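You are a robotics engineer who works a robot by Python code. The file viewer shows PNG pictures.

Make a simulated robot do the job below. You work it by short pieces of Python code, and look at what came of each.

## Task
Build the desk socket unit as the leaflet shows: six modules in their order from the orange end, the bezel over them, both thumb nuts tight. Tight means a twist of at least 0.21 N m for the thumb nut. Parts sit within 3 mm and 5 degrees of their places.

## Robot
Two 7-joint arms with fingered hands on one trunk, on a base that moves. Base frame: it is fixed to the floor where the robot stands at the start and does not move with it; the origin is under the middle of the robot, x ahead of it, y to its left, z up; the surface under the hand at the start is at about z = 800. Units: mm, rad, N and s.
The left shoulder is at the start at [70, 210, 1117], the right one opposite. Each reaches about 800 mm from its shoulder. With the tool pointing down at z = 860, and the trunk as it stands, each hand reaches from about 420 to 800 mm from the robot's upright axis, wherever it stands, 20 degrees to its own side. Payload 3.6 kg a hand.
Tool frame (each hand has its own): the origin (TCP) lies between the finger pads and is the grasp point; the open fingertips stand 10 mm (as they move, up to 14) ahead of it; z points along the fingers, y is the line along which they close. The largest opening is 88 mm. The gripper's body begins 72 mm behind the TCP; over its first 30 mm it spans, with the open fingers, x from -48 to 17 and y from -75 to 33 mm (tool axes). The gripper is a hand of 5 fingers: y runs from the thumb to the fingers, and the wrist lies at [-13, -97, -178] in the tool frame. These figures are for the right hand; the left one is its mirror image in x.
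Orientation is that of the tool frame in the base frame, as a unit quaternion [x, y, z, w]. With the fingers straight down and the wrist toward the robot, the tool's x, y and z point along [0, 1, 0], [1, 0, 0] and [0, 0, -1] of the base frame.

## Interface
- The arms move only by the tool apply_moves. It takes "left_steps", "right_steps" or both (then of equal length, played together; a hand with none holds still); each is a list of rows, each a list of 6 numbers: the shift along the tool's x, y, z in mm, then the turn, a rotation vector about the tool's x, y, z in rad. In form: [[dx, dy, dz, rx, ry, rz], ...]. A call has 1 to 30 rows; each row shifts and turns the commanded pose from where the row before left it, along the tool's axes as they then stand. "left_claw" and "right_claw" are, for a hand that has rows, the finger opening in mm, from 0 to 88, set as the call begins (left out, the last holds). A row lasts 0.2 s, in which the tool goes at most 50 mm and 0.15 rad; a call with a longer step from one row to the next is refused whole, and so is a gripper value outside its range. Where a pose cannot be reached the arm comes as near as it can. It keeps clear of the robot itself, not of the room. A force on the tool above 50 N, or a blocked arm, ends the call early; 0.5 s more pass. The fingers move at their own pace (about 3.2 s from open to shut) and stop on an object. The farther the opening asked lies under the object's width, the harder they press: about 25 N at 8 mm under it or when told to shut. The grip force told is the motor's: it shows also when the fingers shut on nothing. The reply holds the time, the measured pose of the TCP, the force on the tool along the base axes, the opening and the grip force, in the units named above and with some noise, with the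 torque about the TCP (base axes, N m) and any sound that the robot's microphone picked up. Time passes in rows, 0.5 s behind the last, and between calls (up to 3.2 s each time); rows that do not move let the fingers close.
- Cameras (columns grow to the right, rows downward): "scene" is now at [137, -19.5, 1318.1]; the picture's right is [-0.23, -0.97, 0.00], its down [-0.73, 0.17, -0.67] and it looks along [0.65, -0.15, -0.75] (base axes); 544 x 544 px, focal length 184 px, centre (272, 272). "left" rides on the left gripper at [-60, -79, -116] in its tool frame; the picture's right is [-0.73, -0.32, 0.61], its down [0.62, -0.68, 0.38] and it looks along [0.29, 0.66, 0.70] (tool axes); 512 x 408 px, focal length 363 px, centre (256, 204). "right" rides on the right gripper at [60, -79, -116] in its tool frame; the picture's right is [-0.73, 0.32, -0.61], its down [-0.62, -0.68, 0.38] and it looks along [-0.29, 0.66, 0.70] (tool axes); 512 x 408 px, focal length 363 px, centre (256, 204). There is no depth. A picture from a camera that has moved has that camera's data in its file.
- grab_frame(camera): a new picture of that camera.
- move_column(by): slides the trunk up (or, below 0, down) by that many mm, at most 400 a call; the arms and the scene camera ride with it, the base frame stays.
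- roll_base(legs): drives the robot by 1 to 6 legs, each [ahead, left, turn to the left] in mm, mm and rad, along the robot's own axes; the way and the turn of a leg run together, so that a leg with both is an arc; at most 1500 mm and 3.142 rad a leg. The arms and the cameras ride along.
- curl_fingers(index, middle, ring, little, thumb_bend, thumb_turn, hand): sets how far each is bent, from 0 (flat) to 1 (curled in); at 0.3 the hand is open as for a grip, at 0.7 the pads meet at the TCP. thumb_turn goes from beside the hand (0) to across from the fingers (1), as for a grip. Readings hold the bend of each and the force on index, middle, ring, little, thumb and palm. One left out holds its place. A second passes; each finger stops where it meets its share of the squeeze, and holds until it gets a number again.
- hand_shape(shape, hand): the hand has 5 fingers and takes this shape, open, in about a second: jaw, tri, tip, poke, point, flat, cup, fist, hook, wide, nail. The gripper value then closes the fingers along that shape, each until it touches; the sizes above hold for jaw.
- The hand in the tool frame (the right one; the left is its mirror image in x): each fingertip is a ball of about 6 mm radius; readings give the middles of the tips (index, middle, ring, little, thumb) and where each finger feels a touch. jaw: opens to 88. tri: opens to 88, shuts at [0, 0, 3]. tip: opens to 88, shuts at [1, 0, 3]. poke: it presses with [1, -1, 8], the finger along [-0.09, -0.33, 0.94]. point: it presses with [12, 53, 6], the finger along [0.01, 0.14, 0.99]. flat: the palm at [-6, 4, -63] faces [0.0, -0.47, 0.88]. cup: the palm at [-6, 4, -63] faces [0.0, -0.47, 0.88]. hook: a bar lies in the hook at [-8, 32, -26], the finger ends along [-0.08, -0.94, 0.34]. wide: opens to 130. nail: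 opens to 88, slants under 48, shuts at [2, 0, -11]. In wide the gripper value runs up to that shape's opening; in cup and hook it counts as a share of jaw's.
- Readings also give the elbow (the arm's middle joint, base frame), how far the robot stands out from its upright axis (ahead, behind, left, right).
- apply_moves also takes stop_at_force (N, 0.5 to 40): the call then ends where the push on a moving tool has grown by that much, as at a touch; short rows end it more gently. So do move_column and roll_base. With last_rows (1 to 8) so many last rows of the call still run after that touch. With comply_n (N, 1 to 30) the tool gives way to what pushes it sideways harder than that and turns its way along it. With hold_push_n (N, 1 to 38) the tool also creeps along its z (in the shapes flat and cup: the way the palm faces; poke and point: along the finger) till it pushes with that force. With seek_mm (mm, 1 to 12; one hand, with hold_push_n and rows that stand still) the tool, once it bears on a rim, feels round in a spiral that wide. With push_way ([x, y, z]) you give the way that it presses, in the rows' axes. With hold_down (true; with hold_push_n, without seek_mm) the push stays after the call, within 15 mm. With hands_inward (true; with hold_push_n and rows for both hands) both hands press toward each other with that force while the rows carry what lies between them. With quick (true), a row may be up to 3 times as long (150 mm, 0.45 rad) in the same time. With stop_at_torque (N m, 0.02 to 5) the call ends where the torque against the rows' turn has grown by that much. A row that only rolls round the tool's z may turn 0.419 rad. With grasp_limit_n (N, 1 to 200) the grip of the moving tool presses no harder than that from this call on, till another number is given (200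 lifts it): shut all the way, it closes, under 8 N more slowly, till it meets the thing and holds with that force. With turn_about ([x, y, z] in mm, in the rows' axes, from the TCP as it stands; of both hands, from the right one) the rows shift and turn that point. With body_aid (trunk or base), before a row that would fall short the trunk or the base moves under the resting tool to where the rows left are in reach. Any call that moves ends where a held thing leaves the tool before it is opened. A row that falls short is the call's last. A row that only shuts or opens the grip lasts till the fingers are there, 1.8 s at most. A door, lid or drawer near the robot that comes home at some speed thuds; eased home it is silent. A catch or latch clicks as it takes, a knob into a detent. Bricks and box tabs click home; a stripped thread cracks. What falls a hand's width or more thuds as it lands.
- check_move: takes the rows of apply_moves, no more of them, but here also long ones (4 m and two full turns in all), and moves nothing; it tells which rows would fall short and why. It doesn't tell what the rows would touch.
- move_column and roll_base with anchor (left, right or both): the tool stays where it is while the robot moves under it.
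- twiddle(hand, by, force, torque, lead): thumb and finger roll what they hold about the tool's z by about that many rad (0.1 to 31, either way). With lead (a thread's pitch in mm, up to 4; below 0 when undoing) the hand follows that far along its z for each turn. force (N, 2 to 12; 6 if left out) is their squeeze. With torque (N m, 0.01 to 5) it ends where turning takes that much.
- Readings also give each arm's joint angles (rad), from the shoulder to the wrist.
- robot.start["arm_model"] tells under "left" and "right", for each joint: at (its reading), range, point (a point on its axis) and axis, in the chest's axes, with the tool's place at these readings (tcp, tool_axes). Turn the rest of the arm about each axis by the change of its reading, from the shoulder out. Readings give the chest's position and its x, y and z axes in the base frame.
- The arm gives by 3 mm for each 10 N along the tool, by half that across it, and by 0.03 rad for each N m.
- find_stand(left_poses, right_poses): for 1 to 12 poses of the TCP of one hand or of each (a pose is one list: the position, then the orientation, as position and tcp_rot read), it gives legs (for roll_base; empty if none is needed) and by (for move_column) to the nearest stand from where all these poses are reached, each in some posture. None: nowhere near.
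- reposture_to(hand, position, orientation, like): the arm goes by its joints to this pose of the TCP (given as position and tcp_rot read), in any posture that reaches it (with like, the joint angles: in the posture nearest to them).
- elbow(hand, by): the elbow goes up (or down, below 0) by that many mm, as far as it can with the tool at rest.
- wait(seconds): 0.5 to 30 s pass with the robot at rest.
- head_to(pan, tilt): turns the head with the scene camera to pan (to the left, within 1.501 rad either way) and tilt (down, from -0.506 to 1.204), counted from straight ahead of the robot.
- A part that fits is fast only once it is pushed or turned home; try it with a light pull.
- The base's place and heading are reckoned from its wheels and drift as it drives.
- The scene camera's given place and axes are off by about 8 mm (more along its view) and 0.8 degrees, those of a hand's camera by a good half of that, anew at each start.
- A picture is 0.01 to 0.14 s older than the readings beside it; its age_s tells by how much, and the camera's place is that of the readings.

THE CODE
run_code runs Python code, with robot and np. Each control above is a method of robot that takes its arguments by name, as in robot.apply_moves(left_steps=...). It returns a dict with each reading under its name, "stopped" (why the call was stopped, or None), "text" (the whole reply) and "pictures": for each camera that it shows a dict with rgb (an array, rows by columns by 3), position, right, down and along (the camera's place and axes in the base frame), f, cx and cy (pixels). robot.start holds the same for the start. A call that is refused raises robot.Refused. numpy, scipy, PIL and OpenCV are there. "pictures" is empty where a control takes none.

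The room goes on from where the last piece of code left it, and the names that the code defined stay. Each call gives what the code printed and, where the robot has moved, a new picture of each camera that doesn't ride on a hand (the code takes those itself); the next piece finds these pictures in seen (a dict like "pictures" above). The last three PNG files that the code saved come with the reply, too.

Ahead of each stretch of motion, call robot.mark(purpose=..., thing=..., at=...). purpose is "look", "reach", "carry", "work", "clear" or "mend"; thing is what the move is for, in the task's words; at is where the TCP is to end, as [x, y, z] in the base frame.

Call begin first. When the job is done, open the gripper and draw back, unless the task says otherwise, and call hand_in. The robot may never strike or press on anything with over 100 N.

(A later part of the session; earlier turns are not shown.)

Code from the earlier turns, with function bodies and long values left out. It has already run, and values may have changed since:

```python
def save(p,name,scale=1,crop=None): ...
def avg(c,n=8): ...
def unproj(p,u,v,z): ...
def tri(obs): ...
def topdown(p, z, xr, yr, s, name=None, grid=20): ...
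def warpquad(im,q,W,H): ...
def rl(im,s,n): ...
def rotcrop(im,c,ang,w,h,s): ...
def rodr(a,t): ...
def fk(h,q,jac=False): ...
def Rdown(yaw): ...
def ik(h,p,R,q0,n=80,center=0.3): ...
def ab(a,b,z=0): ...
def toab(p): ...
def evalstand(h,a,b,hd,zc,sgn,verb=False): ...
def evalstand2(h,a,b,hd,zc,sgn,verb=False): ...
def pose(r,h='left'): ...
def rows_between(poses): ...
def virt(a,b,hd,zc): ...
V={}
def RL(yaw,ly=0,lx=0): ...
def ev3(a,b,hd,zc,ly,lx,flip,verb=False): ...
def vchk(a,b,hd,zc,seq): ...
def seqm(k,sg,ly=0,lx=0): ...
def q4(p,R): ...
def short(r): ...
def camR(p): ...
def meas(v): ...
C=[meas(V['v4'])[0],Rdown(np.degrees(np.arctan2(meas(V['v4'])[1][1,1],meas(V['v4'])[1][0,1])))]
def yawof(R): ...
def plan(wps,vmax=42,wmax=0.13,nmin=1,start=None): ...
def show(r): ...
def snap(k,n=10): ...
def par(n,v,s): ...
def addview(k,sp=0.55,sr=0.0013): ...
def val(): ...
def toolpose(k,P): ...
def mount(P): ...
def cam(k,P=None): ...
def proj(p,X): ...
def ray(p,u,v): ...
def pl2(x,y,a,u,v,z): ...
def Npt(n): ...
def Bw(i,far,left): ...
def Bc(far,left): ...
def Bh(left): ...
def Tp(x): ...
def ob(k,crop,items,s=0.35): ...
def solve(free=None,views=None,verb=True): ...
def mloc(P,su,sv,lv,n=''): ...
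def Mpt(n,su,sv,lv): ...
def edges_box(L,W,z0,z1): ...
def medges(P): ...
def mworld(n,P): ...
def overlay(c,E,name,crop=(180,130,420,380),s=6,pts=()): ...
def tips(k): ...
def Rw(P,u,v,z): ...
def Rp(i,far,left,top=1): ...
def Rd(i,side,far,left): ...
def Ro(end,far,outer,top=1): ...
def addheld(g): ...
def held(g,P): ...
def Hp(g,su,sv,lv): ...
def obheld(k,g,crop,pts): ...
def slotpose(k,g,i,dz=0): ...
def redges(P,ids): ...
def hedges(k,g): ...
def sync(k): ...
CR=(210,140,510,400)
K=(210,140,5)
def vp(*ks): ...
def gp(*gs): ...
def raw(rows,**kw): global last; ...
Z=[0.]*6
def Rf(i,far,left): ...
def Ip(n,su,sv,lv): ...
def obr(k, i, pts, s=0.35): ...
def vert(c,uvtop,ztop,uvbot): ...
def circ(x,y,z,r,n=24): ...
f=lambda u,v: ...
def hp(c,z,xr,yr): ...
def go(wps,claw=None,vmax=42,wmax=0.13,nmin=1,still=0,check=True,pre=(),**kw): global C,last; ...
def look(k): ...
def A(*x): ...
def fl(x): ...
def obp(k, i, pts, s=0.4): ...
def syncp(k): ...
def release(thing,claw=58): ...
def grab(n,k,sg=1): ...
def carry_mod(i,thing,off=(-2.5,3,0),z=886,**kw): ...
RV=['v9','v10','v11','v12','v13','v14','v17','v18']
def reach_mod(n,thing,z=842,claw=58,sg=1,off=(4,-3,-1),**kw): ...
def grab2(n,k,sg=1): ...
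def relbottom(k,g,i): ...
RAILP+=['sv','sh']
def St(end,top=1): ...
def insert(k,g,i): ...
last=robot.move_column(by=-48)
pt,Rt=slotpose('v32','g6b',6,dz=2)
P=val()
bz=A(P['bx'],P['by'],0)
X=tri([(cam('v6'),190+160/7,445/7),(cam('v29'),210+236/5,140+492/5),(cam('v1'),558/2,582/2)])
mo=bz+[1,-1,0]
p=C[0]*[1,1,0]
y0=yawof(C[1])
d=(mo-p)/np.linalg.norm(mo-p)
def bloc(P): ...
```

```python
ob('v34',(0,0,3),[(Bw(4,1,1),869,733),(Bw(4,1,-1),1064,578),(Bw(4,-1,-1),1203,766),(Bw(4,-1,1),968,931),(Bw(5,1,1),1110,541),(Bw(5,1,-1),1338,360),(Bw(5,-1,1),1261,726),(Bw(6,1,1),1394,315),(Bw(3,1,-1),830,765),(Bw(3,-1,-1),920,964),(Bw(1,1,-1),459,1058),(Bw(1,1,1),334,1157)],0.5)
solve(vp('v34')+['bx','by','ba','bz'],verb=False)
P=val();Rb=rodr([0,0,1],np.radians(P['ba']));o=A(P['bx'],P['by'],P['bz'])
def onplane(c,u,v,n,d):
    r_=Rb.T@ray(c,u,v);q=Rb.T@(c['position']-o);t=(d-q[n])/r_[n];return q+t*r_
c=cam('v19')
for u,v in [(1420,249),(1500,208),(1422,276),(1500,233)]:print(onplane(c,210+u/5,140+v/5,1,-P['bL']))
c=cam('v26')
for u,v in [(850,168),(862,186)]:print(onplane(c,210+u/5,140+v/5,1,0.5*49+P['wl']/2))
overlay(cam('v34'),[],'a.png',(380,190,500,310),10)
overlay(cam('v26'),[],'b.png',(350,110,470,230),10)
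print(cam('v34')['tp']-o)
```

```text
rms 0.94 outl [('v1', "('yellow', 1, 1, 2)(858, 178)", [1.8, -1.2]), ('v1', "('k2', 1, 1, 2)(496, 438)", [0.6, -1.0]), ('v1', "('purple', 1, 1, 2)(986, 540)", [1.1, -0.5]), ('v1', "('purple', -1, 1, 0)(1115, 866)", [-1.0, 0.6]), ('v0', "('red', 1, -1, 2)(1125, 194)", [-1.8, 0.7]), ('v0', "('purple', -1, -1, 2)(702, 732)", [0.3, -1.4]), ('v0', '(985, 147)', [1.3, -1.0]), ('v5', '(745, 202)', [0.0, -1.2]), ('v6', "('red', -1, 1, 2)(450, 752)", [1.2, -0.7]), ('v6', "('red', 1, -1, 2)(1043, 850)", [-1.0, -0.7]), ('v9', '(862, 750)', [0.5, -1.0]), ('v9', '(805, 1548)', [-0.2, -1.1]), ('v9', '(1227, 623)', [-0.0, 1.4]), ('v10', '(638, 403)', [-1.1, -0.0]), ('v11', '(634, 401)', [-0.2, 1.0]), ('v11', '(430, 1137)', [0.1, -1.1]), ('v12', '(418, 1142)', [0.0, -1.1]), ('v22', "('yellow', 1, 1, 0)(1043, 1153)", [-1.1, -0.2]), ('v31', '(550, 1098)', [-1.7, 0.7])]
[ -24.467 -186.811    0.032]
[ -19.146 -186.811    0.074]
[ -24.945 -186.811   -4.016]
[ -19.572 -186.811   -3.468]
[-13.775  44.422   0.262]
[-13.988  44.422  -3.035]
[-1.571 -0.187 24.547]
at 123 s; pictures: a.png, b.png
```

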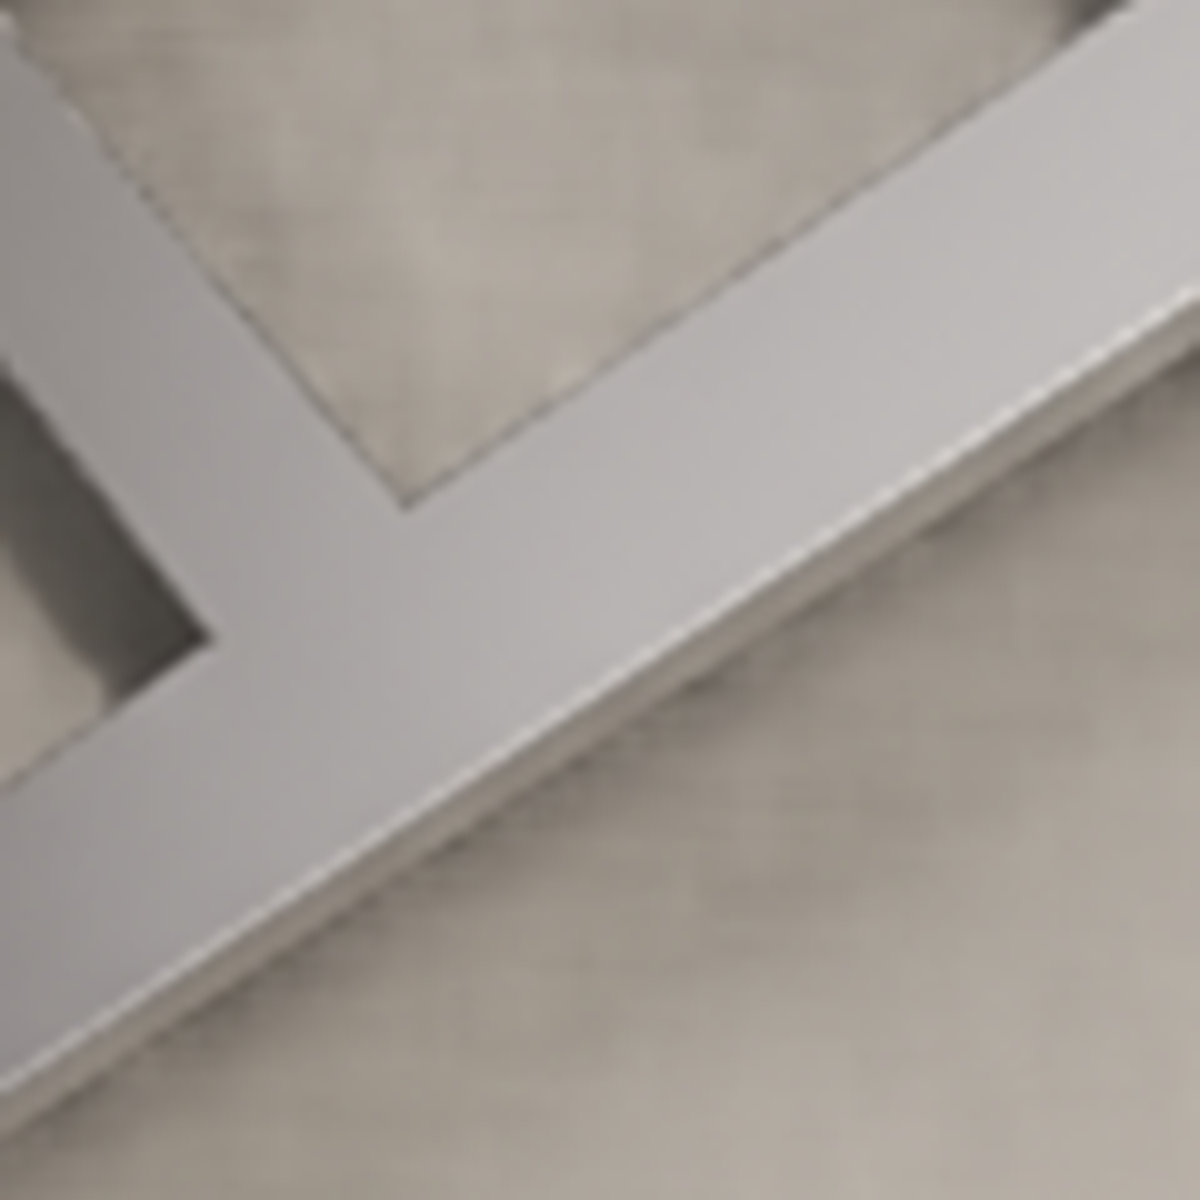

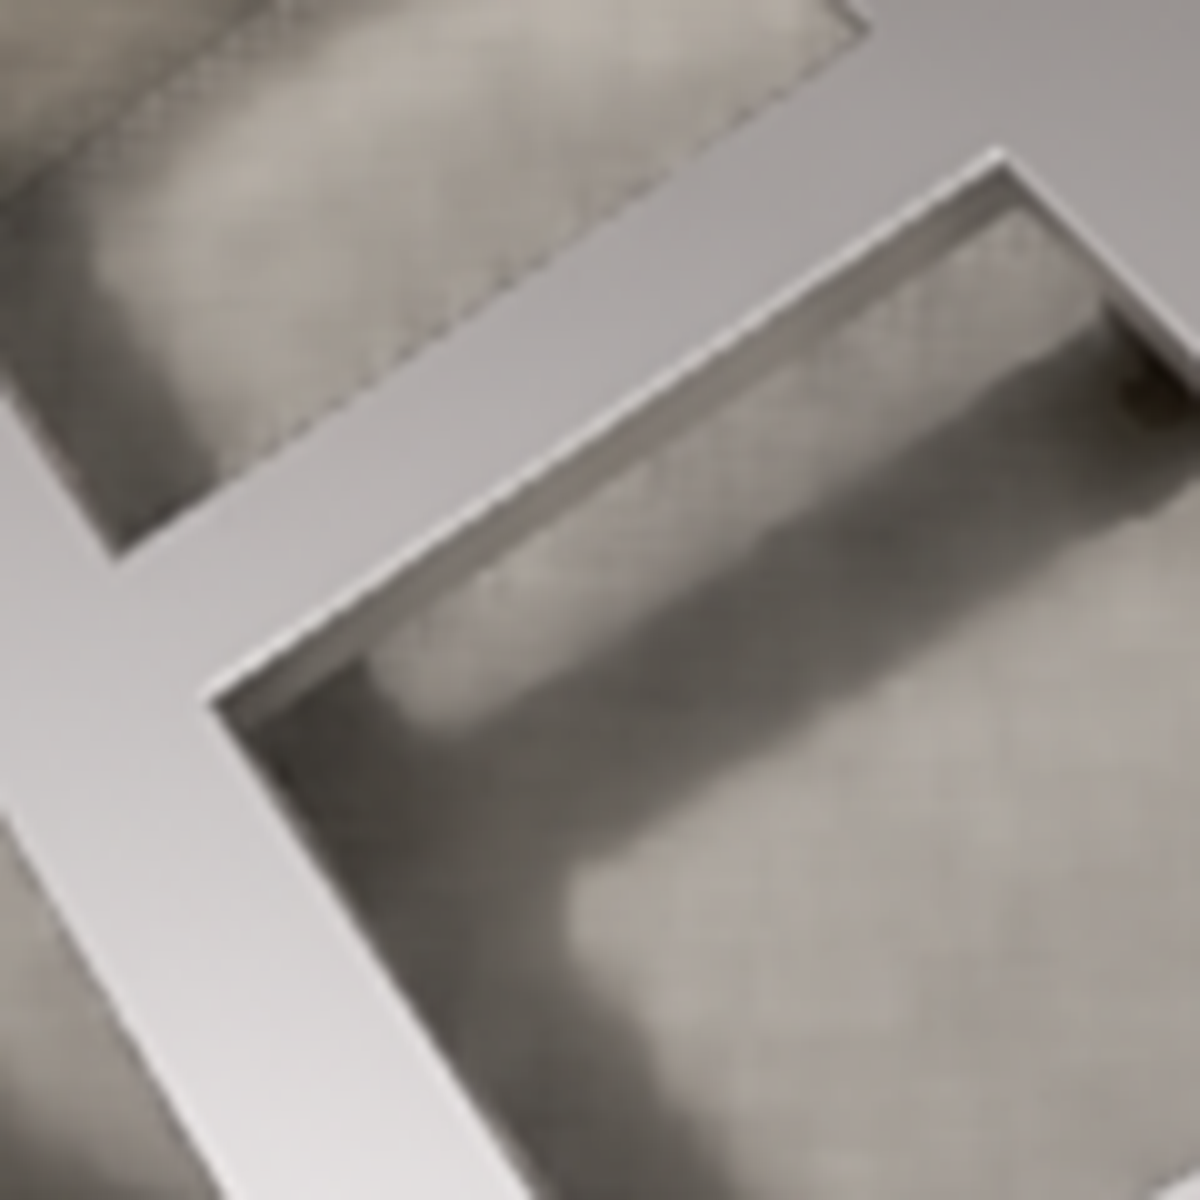

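```python
c=cam('v34');C[0]=c['tp'].copy()
tgt=o+[0,0,0.5];Rn=rodr([0,0,1],np.radians(P['ba']-yawof(c['tR'])))@C[1]
go([(tgt+[0,0,12],Rn),(tgt,Rn)],vmax=12)
look('v35');overlay(cam('v35'),bloc(P)@Rb.T+o,'a.png',(0,0,512,408),3,pts=tips('v35'));overlay(cam('v35'),[],'b.png',(212,60,512,360),5);print(Rb.T@(cam('v35')['tp']-o))
```

```text
4 rows t 123.8 stop None p [759.9 118.  825.1] yaw -20.78 z [-0.002 -0.001 -1.   ] dev [-0.3    0.604  0.601] F [0.1, -0.5, -0.7] T [0.04, -0.02, 0.01] gap 71.3 grip 0.1 ff [0.0, 0.0, 0.0, 0.0, 0.0, 0.0]
    {"left joints allow a turn about the tool's z of": [0.0, 0.0]}
v35 meas-C [-0.204 -0.161  0.496] [-0.422 -0.033  5.882]
[-0.133 -0.224  0.996]
at 124 s; pictures: scene, a.png, b.png
```

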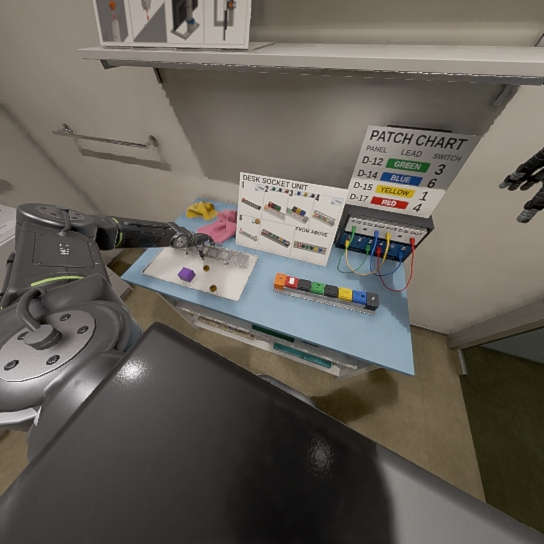

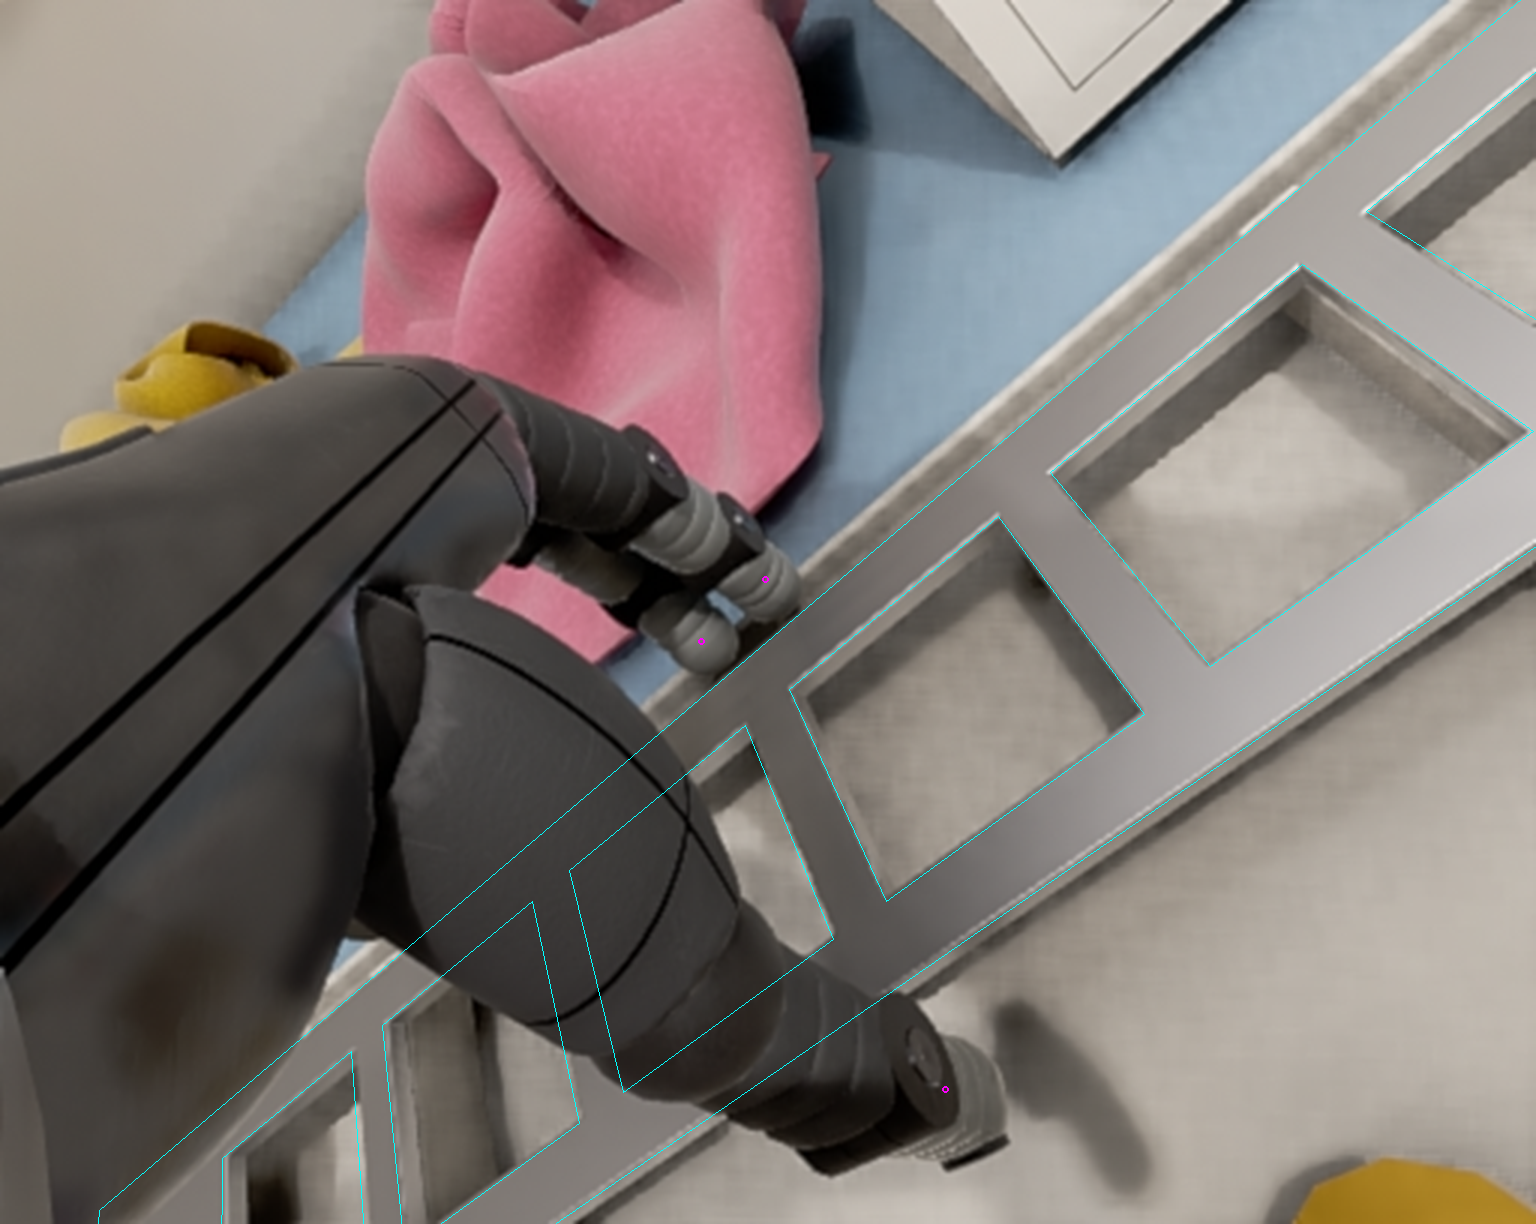

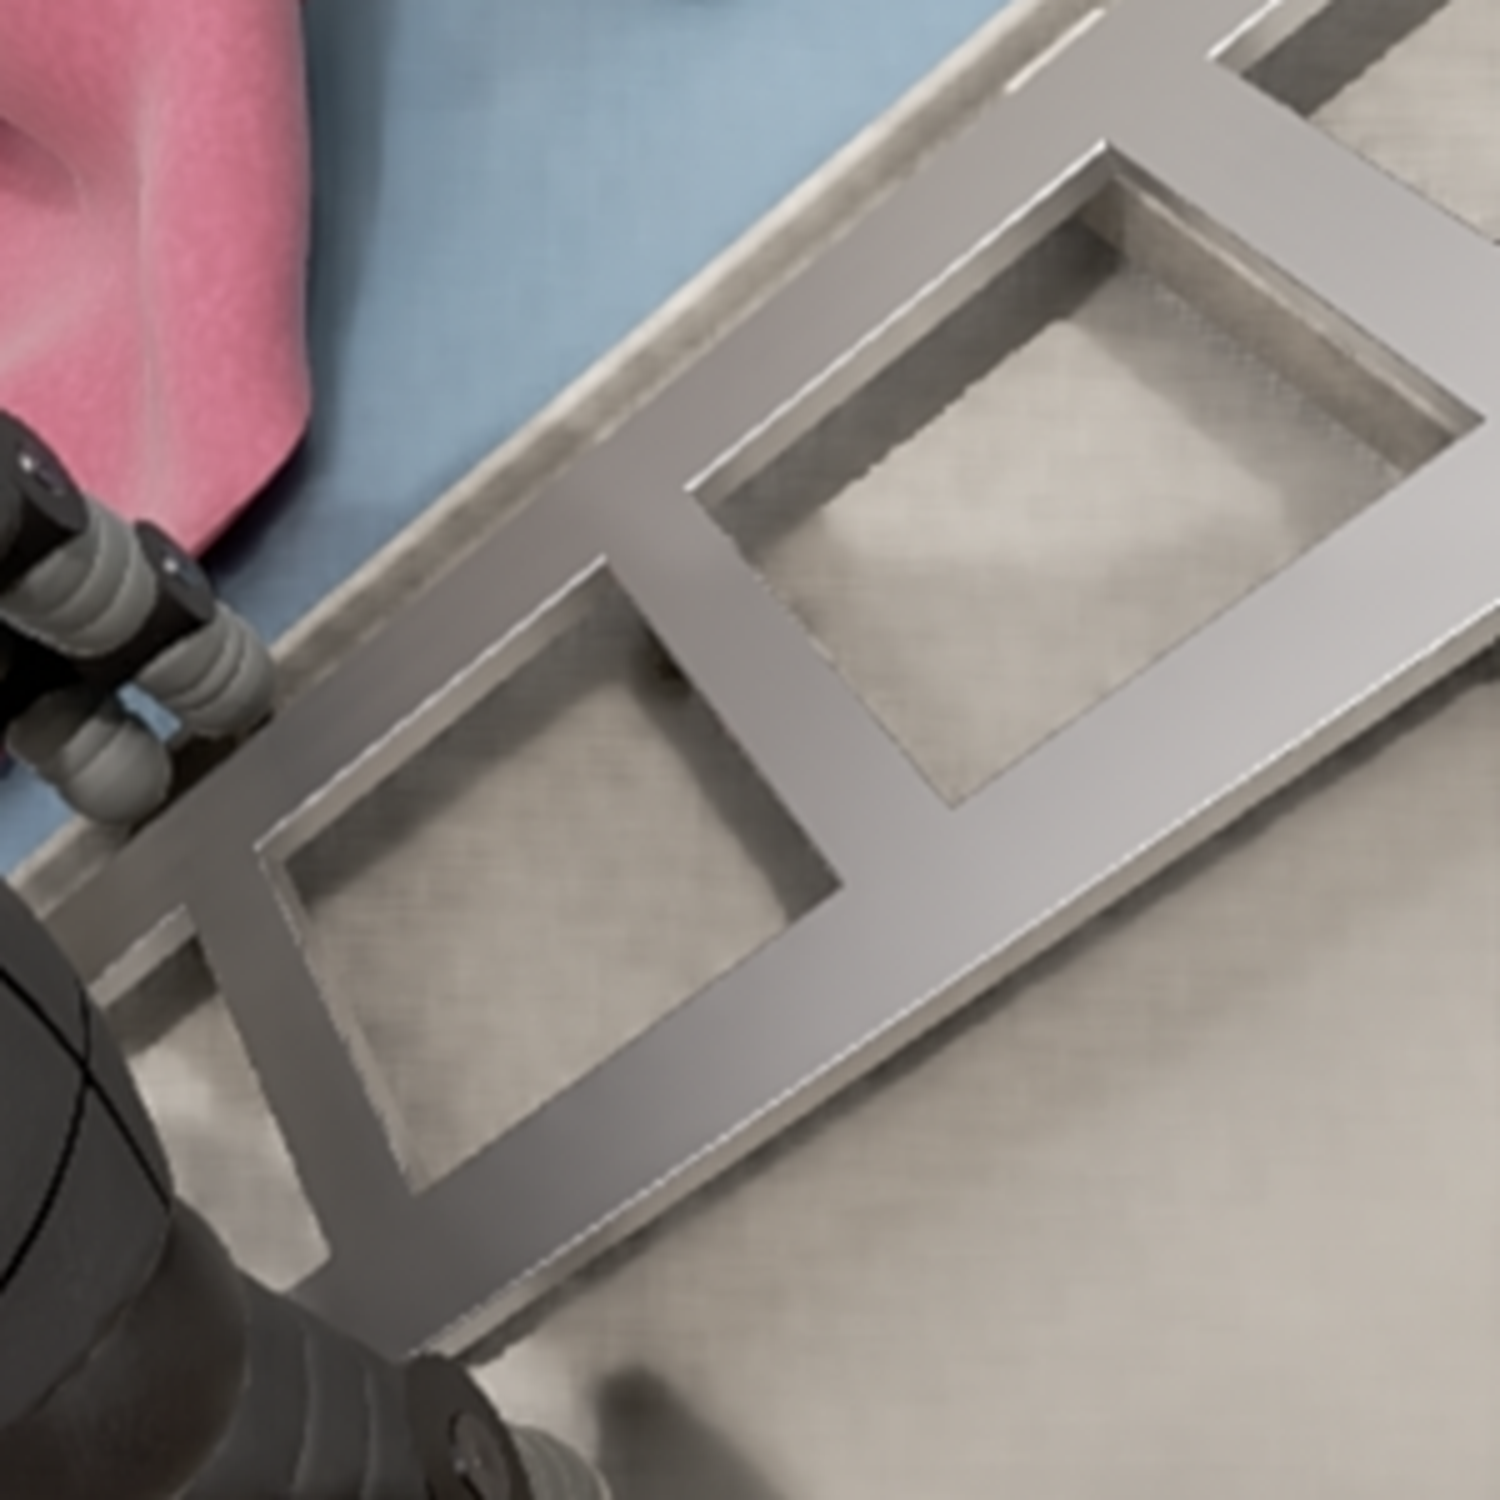

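```python
KB=(212,60,5)
ob('v35',KB,[(Bw(4,1,1),255,848),(Bw(4,1,-1),604,553),(Bw(4,-1,-1),847,886),(Bw(4,-1,1),414,1197),(Bw(5,1,1),683,487),(Bw(5,1,-1),1105,138),(Bw(5,-1,1),953,810),(Bw(5,-1,-1),1490,420),(Bw(6,1,1),1206,54),(Bw(3,1,-1),184,905),(Bw(3,-1,-1),333,1259)],0.35)
solve(vp('v35')+['ww','wl'],['v35','v34','v26','v22']);print(Rb.T@(cam('v35')['tp']-o))
raw([Z],left_claw=44);print(last['left_fingertips'])
look('v36');overlay(cam('v36'),bloc(P)@Rb.T+o,'a.png',(0,0,512,408),3,pts=tips('v36'))
```

```text
rms 0.89 outl [('v22', "('yellow', 1, 1, 0)(1043, 1153)", [-1.1, -0.2])]
ww=37.39±0.07 wl=40.17±0.06
[-0.884 -0.351  1.585]
t 125.2 stop None p [760.  118.  824.9] yaw -20.78 z [-0.001  0.002 -1.   ] dev [-0.2    0.604  0.401] F [-0.9, -0.4, -0.1] T [-0.02, -0.01, -0.02] gap 46.9 grip 16.9 ff [12.0, 11.1, 0.0, 0.0, 22.9, 0.0]
    {'left_mean force': [0.06, 0.11, -0.04], 'left_touch': [[-6.8, 29.5, 3.5], [7.7, 28.7, 3.4], None, None, [-0.5, -29.1, 3.2]], 'right_mean force': [-0.06, -0.11, 0.1], "left joints allow a turn about the tool's z of": [0.0, 0.0]}
[[-8.1, 32.0, 2.7], [8.0, 32.0, 3.3], [21.0, -5.9, -51.1], [29.9, -6.4, -57.4], [0.0, -31.2, 2.4]]
v36 meas-C [-0.055 -0.118  0.368] [ 1.167 -0.029  5.899]
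at 125 s; pictures: scene, a.png
```

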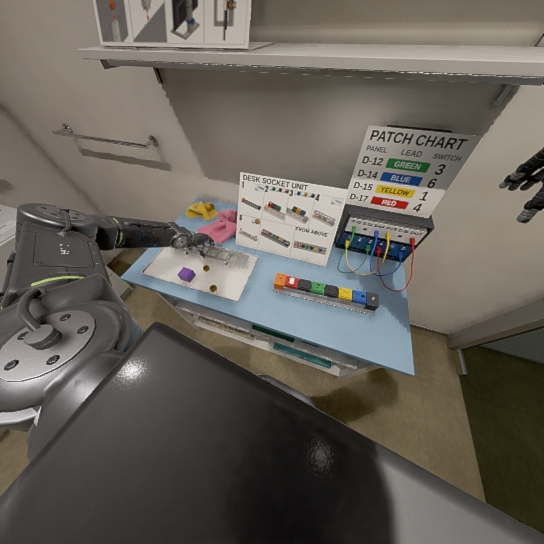

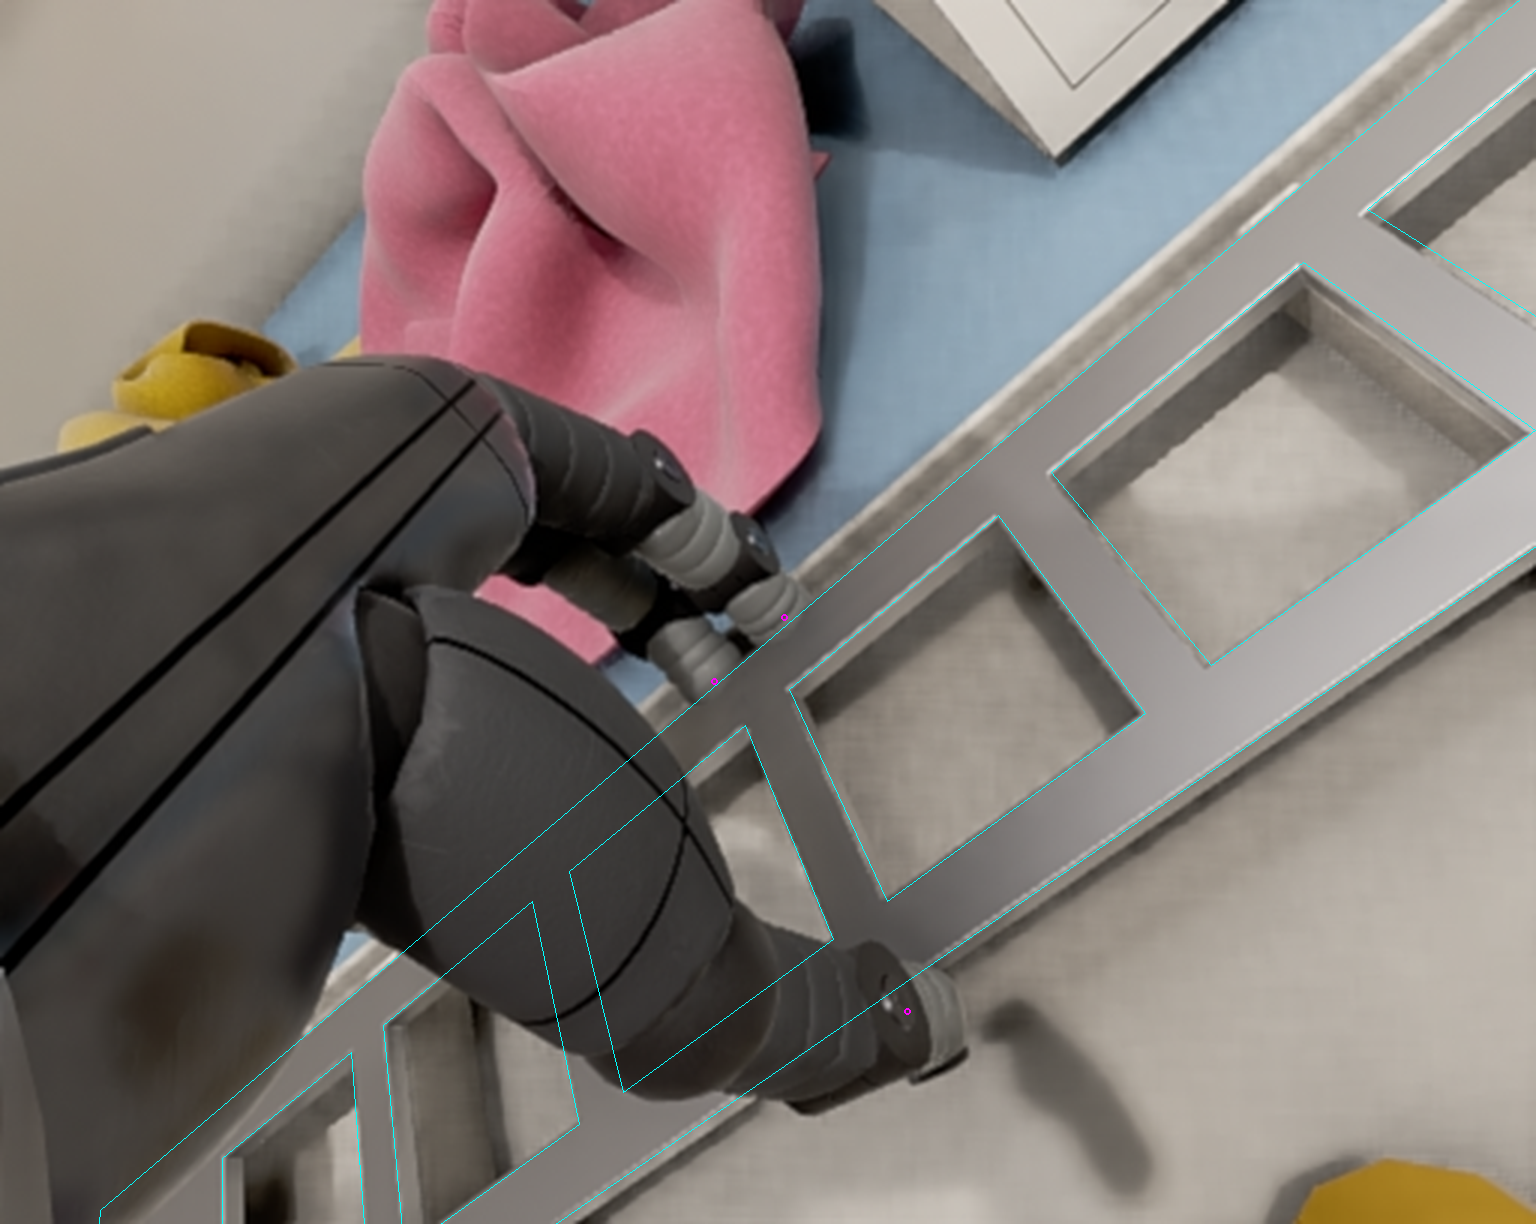

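```python
X=tri([(cam('v27'),720/2.5,324/2.5),(cam('v28'),600/2.5,243/2.5)]);print('cable',toab(X[0]),X[1])
P=val();rc=Rw(P,0,0,0);p=C[0]*[1,1,0];d=(rc-p)/np.linalg.norm(rc-p);R0=C[1].copy();R1_=rodr([0,0,1],np.radians(P['ra']-P['ba']))@R0
robot.mark(purpose='carry',thing='bezel',at=fl(rc+[0,0,849]))
go([(p+[0,0,855],R0),(p+d*50+[0,0,893],R0),(rc-d*40+[0,0,893],R1_),(rc+[0,0,880],R1_)],vmax=30)
look('v37');overlay(cam('v37'),[],'a.png',(0,0,512,408),3);overlay(cam('v37'),[],'b.png',(212,60,512,360),5);overlay(cam('v37'),[],'c.png',(10,290,260,408),6)
print(last['left_joint angles'])
```

```text
cable [ 716.067 -246.475  845.183] [array([-2.62,  4.  ]), array([ 2.84, -4.67])]
21 rows t 130.9 stop None p [ 525.1 -346.5  877.6] yaw -18.96 z [ 0.  0. -1.] dev [-0.112 -1.636 -2.4  ] F [0.0, -0.8, -2.1] T [-0.01, 0.0, -0.01] gap 48.6 grip 15.0 ff [7.7, 7.7, 0.1, 0.1, 15.3, 0.1]
    {'left_touch': [[-7.6, 27.8, 3.2], [7.5, 29.1, 3.1], None, None, [0.3, -29.1, 3.6]], "left joints allow a turn about the tool's z of": [1.222, -1.396]}
v37 meas-C [ 0.205 -1.407 -2.348] [ 1.114 -0.736  0.567]
[1.459, 0.279, -2.035, 1.726, 0.691, -1.278, 1.962]
at 131 s; pictures: scene, a.png, b.png, c.png
```

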